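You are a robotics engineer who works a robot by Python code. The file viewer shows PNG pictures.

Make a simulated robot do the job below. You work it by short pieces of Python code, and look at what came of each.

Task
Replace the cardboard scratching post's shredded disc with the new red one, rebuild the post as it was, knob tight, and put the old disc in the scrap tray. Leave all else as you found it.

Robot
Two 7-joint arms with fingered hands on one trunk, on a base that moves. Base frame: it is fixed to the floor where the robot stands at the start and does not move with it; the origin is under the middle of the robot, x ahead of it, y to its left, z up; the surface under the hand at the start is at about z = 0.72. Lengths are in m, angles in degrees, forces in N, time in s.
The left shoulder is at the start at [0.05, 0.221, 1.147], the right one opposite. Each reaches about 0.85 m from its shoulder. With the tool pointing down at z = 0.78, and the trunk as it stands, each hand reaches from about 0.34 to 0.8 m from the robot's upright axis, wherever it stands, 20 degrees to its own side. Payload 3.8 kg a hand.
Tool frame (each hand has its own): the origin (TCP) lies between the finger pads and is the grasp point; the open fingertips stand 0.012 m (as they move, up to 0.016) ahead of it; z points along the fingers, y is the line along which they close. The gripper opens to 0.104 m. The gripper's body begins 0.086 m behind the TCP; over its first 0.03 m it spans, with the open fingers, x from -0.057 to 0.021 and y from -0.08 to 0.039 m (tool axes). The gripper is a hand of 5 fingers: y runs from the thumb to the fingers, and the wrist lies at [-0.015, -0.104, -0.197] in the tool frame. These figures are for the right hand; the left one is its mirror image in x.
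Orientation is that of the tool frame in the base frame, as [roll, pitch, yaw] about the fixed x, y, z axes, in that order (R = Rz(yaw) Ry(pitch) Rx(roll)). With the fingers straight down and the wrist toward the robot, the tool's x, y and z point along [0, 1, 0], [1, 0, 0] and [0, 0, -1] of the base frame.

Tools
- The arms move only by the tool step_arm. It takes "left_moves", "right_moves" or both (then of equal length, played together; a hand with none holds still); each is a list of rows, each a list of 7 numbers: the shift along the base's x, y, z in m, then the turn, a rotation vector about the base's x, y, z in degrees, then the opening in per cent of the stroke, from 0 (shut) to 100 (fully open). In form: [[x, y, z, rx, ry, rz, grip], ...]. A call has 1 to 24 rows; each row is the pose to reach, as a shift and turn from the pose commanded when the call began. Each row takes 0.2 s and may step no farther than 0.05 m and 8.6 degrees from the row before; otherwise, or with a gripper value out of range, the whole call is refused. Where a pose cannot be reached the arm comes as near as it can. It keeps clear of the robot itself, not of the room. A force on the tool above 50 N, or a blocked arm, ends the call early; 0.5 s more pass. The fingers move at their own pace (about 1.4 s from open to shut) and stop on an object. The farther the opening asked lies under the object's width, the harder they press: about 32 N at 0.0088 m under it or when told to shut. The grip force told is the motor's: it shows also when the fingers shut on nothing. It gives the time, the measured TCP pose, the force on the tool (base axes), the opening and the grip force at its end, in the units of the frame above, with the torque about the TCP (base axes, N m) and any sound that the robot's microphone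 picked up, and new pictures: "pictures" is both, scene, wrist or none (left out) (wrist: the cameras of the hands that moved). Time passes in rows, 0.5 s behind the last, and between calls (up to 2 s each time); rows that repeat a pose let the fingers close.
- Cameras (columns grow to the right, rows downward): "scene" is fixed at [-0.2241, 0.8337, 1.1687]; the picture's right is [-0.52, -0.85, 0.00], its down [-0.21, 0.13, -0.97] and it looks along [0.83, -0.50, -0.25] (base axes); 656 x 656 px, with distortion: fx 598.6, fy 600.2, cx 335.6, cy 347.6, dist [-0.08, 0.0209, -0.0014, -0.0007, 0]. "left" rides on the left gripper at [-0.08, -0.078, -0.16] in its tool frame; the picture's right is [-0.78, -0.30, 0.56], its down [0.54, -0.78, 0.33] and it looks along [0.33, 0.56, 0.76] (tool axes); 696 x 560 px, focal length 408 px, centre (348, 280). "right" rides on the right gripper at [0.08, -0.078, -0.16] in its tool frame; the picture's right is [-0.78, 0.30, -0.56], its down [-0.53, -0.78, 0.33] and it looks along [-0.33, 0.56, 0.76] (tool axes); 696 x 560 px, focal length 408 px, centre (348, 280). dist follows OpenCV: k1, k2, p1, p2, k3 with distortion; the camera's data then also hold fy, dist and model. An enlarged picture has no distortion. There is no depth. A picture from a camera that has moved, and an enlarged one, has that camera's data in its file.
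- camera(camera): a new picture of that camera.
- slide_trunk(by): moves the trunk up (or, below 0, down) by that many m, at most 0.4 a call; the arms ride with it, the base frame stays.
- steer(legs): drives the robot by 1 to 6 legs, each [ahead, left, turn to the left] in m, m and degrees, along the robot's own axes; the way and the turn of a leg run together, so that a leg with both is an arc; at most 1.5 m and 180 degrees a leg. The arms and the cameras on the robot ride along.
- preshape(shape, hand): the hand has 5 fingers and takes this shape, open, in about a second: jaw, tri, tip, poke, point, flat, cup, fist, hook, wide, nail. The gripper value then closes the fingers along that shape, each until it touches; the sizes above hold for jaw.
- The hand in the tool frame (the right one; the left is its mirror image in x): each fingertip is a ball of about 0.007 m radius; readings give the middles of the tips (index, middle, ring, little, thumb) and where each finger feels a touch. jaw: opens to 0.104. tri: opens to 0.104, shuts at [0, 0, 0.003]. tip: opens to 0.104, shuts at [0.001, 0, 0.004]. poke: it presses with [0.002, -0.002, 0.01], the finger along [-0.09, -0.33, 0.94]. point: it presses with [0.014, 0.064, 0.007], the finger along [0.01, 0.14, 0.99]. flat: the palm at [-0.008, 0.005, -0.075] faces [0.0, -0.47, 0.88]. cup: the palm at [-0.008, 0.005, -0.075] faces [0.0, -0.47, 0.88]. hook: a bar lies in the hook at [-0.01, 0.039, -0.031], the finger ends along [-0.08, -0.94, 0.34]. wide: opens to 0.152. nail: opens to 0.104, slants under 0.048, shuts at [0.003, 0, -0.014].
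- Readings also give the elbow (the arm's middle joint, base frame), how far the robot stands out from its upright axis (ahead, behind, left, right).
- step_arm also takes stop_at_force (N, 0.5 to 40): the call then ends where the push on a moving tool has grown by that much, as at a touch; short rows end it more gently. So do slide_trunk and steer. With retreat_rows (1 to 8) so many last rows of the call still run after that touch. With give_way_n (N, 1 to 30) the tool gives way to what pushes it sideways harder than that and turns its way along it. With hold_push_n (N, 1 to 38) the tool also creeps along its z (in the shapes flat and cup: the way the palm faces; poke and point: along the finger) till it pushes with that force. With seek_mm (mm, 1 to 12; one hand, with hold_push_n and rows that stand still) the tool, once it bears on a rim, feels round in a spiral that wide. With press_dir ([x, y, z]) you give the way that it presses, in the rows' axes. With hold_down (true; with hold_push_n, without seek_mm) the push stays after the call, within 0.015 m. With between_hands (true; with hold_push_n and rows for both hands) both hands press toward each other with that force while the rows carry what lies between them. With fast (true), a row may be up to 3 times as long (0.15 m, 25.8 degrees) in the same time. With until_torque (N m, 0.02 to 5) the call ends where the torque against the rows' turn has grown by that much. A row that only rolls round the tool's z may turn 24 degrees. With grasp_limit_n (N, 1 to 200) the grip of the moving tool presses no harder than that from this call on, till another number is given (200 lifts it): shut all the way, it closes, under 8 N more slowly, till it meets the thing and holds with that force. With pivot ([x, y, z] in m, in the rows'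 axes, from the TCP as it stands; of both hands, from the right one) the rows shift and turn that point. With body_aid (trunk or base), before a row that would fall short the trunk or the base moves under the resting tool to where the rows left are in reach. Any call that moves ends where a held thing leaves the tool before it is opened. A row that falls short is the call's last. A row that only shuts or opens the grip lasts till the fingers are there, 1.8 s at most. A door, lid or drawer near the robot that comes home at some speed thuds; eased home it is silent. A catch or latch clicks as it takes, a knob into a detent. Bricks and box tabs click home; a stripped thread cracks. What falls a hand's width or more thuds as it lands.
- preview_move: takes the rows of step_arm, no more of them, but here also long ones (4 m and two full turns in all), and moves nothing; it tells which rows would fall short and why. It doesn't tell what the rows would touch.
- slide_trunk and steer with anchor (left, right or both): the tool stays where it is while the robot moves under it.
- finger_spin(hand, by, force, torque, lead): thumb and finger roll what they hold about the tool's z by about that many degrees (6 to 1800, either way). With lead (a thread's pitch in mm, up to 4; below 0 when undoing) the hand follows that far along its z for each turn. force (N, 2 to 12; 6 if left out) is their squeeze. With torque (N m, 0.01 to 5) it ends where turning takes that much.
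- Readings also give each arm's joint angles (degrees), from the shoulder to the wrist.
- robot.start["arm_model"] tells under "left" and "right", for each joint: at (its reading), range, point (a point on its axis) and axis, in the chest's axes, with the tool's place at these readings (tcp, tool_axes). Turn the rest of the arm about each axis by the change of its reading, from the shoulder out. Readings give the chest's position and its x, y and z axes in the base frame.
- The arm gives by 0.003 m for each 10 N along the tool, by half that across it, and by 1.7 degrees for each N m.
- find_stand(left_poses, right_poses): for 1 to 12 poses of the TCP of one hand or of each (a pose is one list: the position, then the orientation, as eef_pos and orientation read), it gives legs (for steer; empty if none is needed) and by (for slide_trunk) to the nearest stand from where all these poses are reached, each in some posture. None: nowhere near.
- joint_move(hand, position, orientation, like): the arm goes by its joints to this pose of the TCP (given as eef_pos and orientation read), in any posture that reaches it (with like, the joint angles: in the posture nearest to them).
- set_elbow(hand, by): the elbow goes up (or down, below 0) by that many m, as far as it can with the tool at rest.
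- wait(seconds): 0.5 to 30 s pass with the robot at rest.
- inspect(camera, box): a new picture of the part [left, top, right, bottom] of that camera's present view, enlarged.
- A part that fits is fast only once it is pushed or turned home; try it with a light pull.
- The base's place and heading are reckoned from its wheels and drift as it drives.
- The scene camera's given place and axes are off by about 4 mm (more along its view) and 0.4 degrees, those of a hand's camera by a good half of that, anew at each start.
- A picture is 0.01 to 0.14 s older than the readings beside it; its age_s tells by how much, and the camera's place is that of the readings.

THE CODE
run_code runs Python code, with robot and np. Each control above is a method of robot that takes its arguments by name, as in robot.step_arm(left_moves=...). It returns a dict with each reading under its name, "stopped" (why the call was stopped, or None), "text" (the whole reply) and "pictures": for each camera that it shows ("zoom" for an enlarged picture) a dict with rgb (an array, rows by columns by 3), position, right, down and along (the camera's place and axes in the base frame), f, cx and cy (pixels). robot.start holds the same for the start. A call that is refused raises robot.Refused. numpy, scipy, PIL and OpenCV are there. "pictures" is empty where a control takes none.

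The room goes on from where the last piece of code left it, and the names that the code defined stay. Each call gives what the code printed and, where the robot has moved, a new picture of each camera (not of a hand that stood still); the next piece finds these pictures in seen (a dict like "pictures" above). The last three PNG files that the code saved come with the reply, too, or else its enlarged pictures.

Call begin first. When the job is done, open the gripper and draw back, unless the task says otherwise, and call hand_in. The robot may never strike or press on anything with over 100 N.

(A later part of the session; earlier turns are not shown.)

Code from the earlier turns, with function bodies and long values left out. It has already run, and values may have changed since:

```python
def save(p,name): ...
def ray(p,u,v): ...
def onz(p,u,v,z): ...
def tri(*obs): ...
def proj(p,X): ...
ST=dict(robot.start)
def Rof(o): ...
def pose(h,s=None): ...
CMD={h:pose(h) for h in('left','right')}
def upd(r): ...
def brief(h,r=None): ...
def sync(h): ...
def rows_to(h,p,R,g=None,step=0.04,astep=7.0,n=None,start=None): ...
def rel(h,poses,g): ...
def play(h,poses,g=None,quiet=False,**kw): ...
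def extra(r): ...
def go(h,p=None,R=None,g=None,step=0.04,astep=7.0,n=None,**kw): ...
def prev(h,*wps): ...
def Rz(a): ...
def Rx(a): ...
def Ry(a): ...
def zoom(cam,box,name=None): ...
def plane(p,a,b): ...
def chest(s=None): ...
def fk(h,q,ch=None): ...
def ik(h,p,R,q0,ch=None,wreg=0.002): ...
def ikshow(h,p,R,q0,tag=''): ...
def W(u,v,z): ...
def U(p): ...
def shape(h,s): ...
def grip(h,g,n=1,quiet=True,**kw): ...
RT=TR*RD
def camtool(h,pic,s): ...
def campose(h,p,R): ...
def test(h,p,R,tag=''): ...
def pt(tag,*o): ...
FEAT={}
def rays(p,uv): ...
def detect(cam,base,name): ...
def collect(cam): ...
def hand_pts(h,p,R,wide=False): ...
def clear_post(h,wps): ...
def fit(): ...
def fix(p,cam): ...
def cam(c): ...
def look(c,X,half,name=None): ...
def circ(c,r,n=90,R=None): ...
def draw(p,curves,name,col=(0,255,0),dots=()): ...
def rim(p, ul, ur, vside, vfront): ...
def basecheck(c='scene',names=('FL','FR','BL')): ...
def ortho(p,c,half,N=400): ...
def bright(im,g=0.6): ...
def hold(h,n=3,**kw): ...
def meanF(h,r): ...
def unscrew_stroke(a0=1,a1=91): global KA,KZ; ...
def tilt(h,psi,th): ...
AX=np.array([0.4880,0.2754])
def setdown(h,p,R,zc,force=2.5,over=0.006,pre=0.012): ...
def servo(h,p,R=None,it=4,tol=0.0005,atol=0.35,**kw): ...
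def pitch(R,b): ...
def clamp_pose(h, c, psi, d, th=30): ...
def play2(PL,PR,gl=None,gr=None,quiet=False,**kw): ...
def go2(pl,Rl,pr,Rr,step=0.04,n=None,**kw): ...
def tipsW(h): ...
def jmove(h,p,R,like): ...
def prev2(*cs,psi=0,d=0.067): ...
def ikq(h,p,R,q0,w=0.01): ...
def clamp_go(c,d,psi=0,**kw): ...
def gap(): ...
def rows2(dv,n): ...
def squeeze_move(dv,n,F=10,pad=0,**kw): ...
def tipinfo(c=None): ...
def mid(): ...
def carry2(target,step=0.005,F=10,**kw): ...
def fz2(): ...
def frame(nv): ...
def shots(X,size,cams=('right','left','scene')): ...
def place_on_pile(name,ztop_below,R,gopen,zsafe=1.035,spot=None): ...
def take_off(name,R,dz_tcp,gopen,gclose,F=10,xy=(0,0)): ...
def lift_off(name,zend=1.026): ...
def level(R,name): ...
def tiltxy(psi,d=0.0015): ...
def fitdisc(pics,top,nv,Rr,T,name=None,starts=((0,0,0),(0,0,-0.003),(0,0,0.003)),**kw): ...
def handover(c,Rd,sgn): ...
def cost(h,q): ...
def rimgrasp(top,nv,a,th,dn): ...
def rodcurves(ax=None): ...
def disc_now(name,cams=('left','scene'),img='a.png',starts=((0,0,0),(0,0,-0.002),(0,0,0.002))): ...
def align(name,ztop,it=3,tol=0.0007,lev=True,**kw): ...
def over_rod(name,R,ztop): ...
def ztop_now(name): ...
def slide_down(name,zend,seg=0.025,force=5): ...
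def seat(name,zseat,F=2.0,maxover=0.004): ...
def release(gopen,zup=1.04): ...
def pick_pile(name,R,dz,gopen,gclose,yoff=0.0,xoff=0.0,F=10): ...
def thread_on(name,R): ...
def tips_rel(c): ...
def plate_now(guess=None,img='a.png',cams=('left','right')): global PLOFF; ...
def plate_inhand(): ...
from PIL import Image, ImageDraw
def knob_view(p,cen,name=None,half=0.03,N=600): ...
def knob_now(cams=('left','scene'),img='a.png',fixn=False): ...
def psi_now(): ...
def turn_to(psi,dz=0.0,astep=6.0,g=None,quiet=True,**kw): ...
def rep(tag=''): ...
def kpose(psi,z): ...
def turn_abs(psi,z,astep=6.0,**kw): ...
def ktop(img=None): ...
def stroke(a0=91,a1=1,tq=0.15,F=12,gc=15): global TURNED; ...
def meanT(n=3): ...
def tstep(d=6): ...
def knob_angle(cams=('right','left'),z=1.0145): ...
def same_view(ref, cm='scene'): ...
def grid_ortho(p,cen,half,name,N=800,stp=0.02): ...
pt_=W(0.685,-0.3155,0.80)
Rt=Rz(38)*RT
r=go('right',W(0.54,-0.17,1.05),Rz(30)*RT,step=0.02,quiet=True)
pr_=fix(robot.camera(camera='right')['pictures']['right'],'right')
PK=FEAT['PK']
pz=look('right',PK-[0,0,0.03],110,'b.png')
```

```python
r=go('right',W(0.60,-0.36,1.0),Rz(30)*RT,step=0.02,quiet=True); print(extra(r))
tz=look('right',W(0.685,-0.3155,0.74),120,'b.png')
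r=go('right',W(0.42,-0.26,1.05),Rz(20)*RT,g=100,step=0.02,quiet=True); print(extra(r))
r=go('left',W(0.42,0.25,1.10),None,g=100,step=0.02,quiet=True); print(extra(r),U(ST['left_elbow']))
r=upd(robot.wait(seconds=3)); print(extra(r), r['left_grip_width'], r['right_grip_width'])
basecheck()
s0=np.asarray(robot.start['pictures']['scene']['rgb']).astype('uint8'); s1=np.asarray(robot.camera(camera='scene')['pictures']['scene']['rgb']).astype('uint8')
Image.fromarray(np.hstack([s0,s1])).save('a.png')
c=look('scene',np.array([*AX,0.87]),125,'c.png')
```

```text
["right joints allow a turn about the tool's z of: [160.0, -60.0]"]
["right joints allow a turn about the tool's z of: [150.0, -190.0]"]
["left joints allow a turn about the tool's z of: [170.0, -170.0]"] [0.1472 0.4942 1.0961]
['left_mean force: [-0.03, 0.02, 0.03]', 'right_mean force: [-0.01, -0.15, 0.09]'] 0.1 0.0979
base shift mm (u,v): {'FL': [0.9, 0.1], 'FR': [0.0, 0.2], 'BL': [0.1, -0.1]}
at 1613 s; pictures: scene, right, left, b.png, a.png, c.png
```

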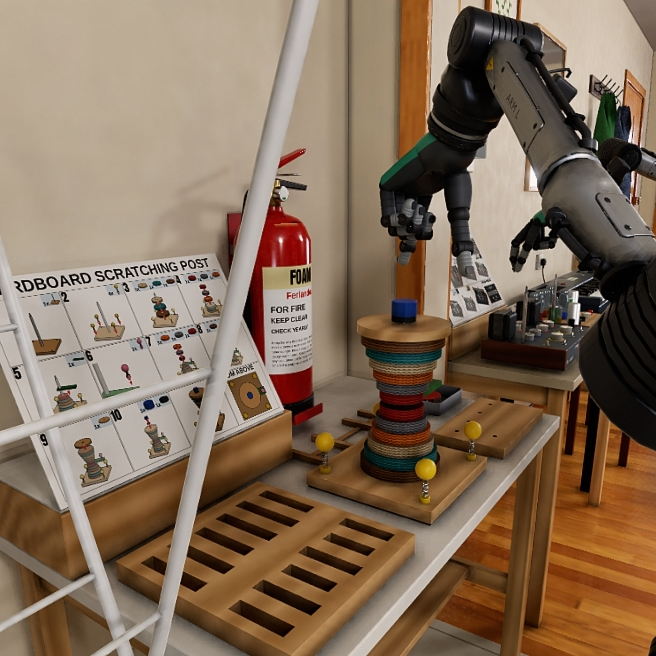

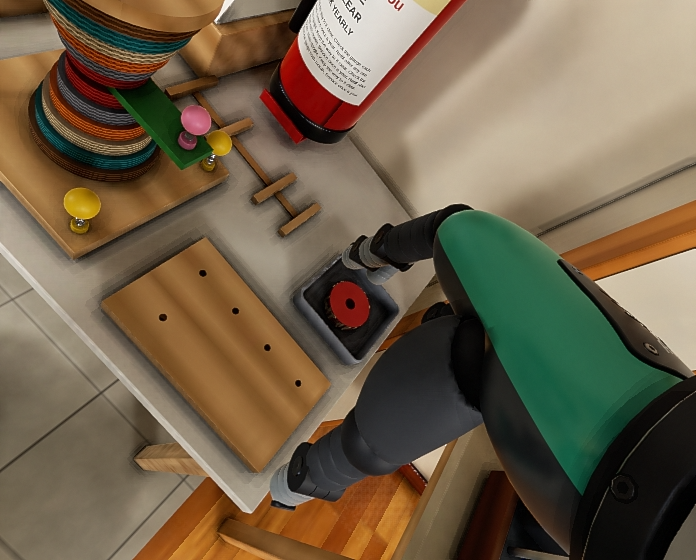

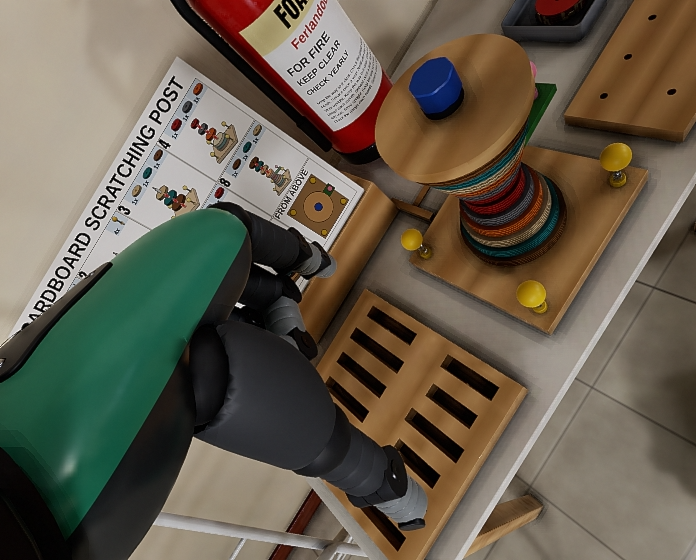

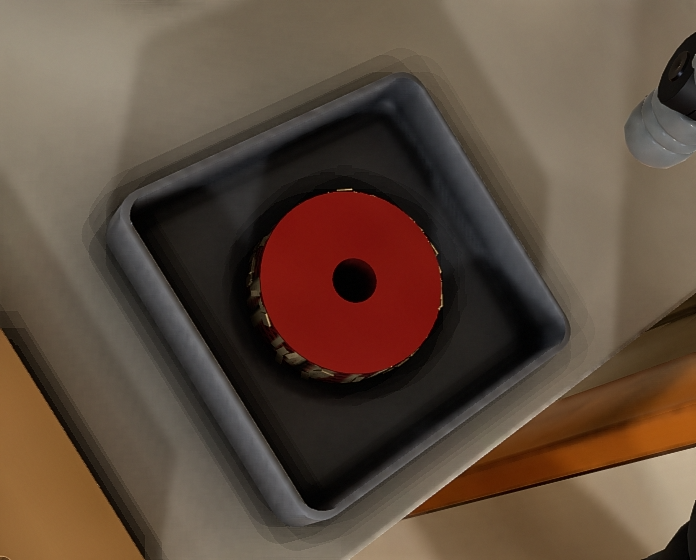

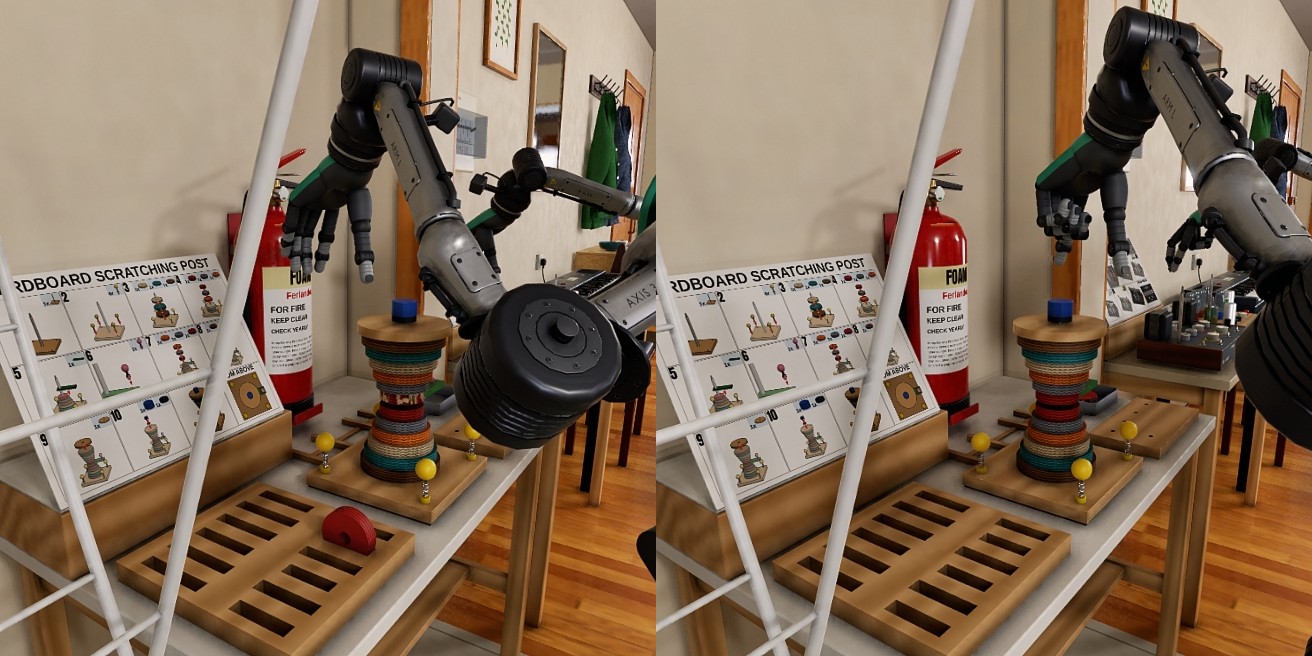

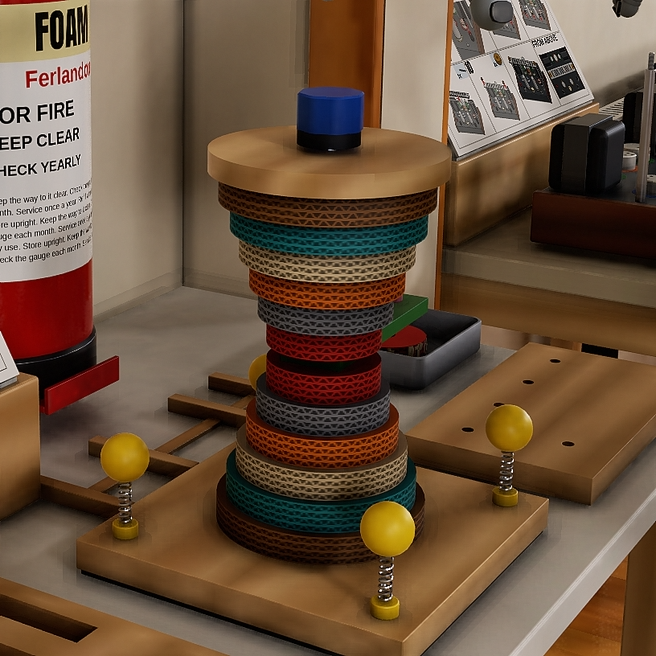

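Request:
hand_in()

```text
Handed in.
```

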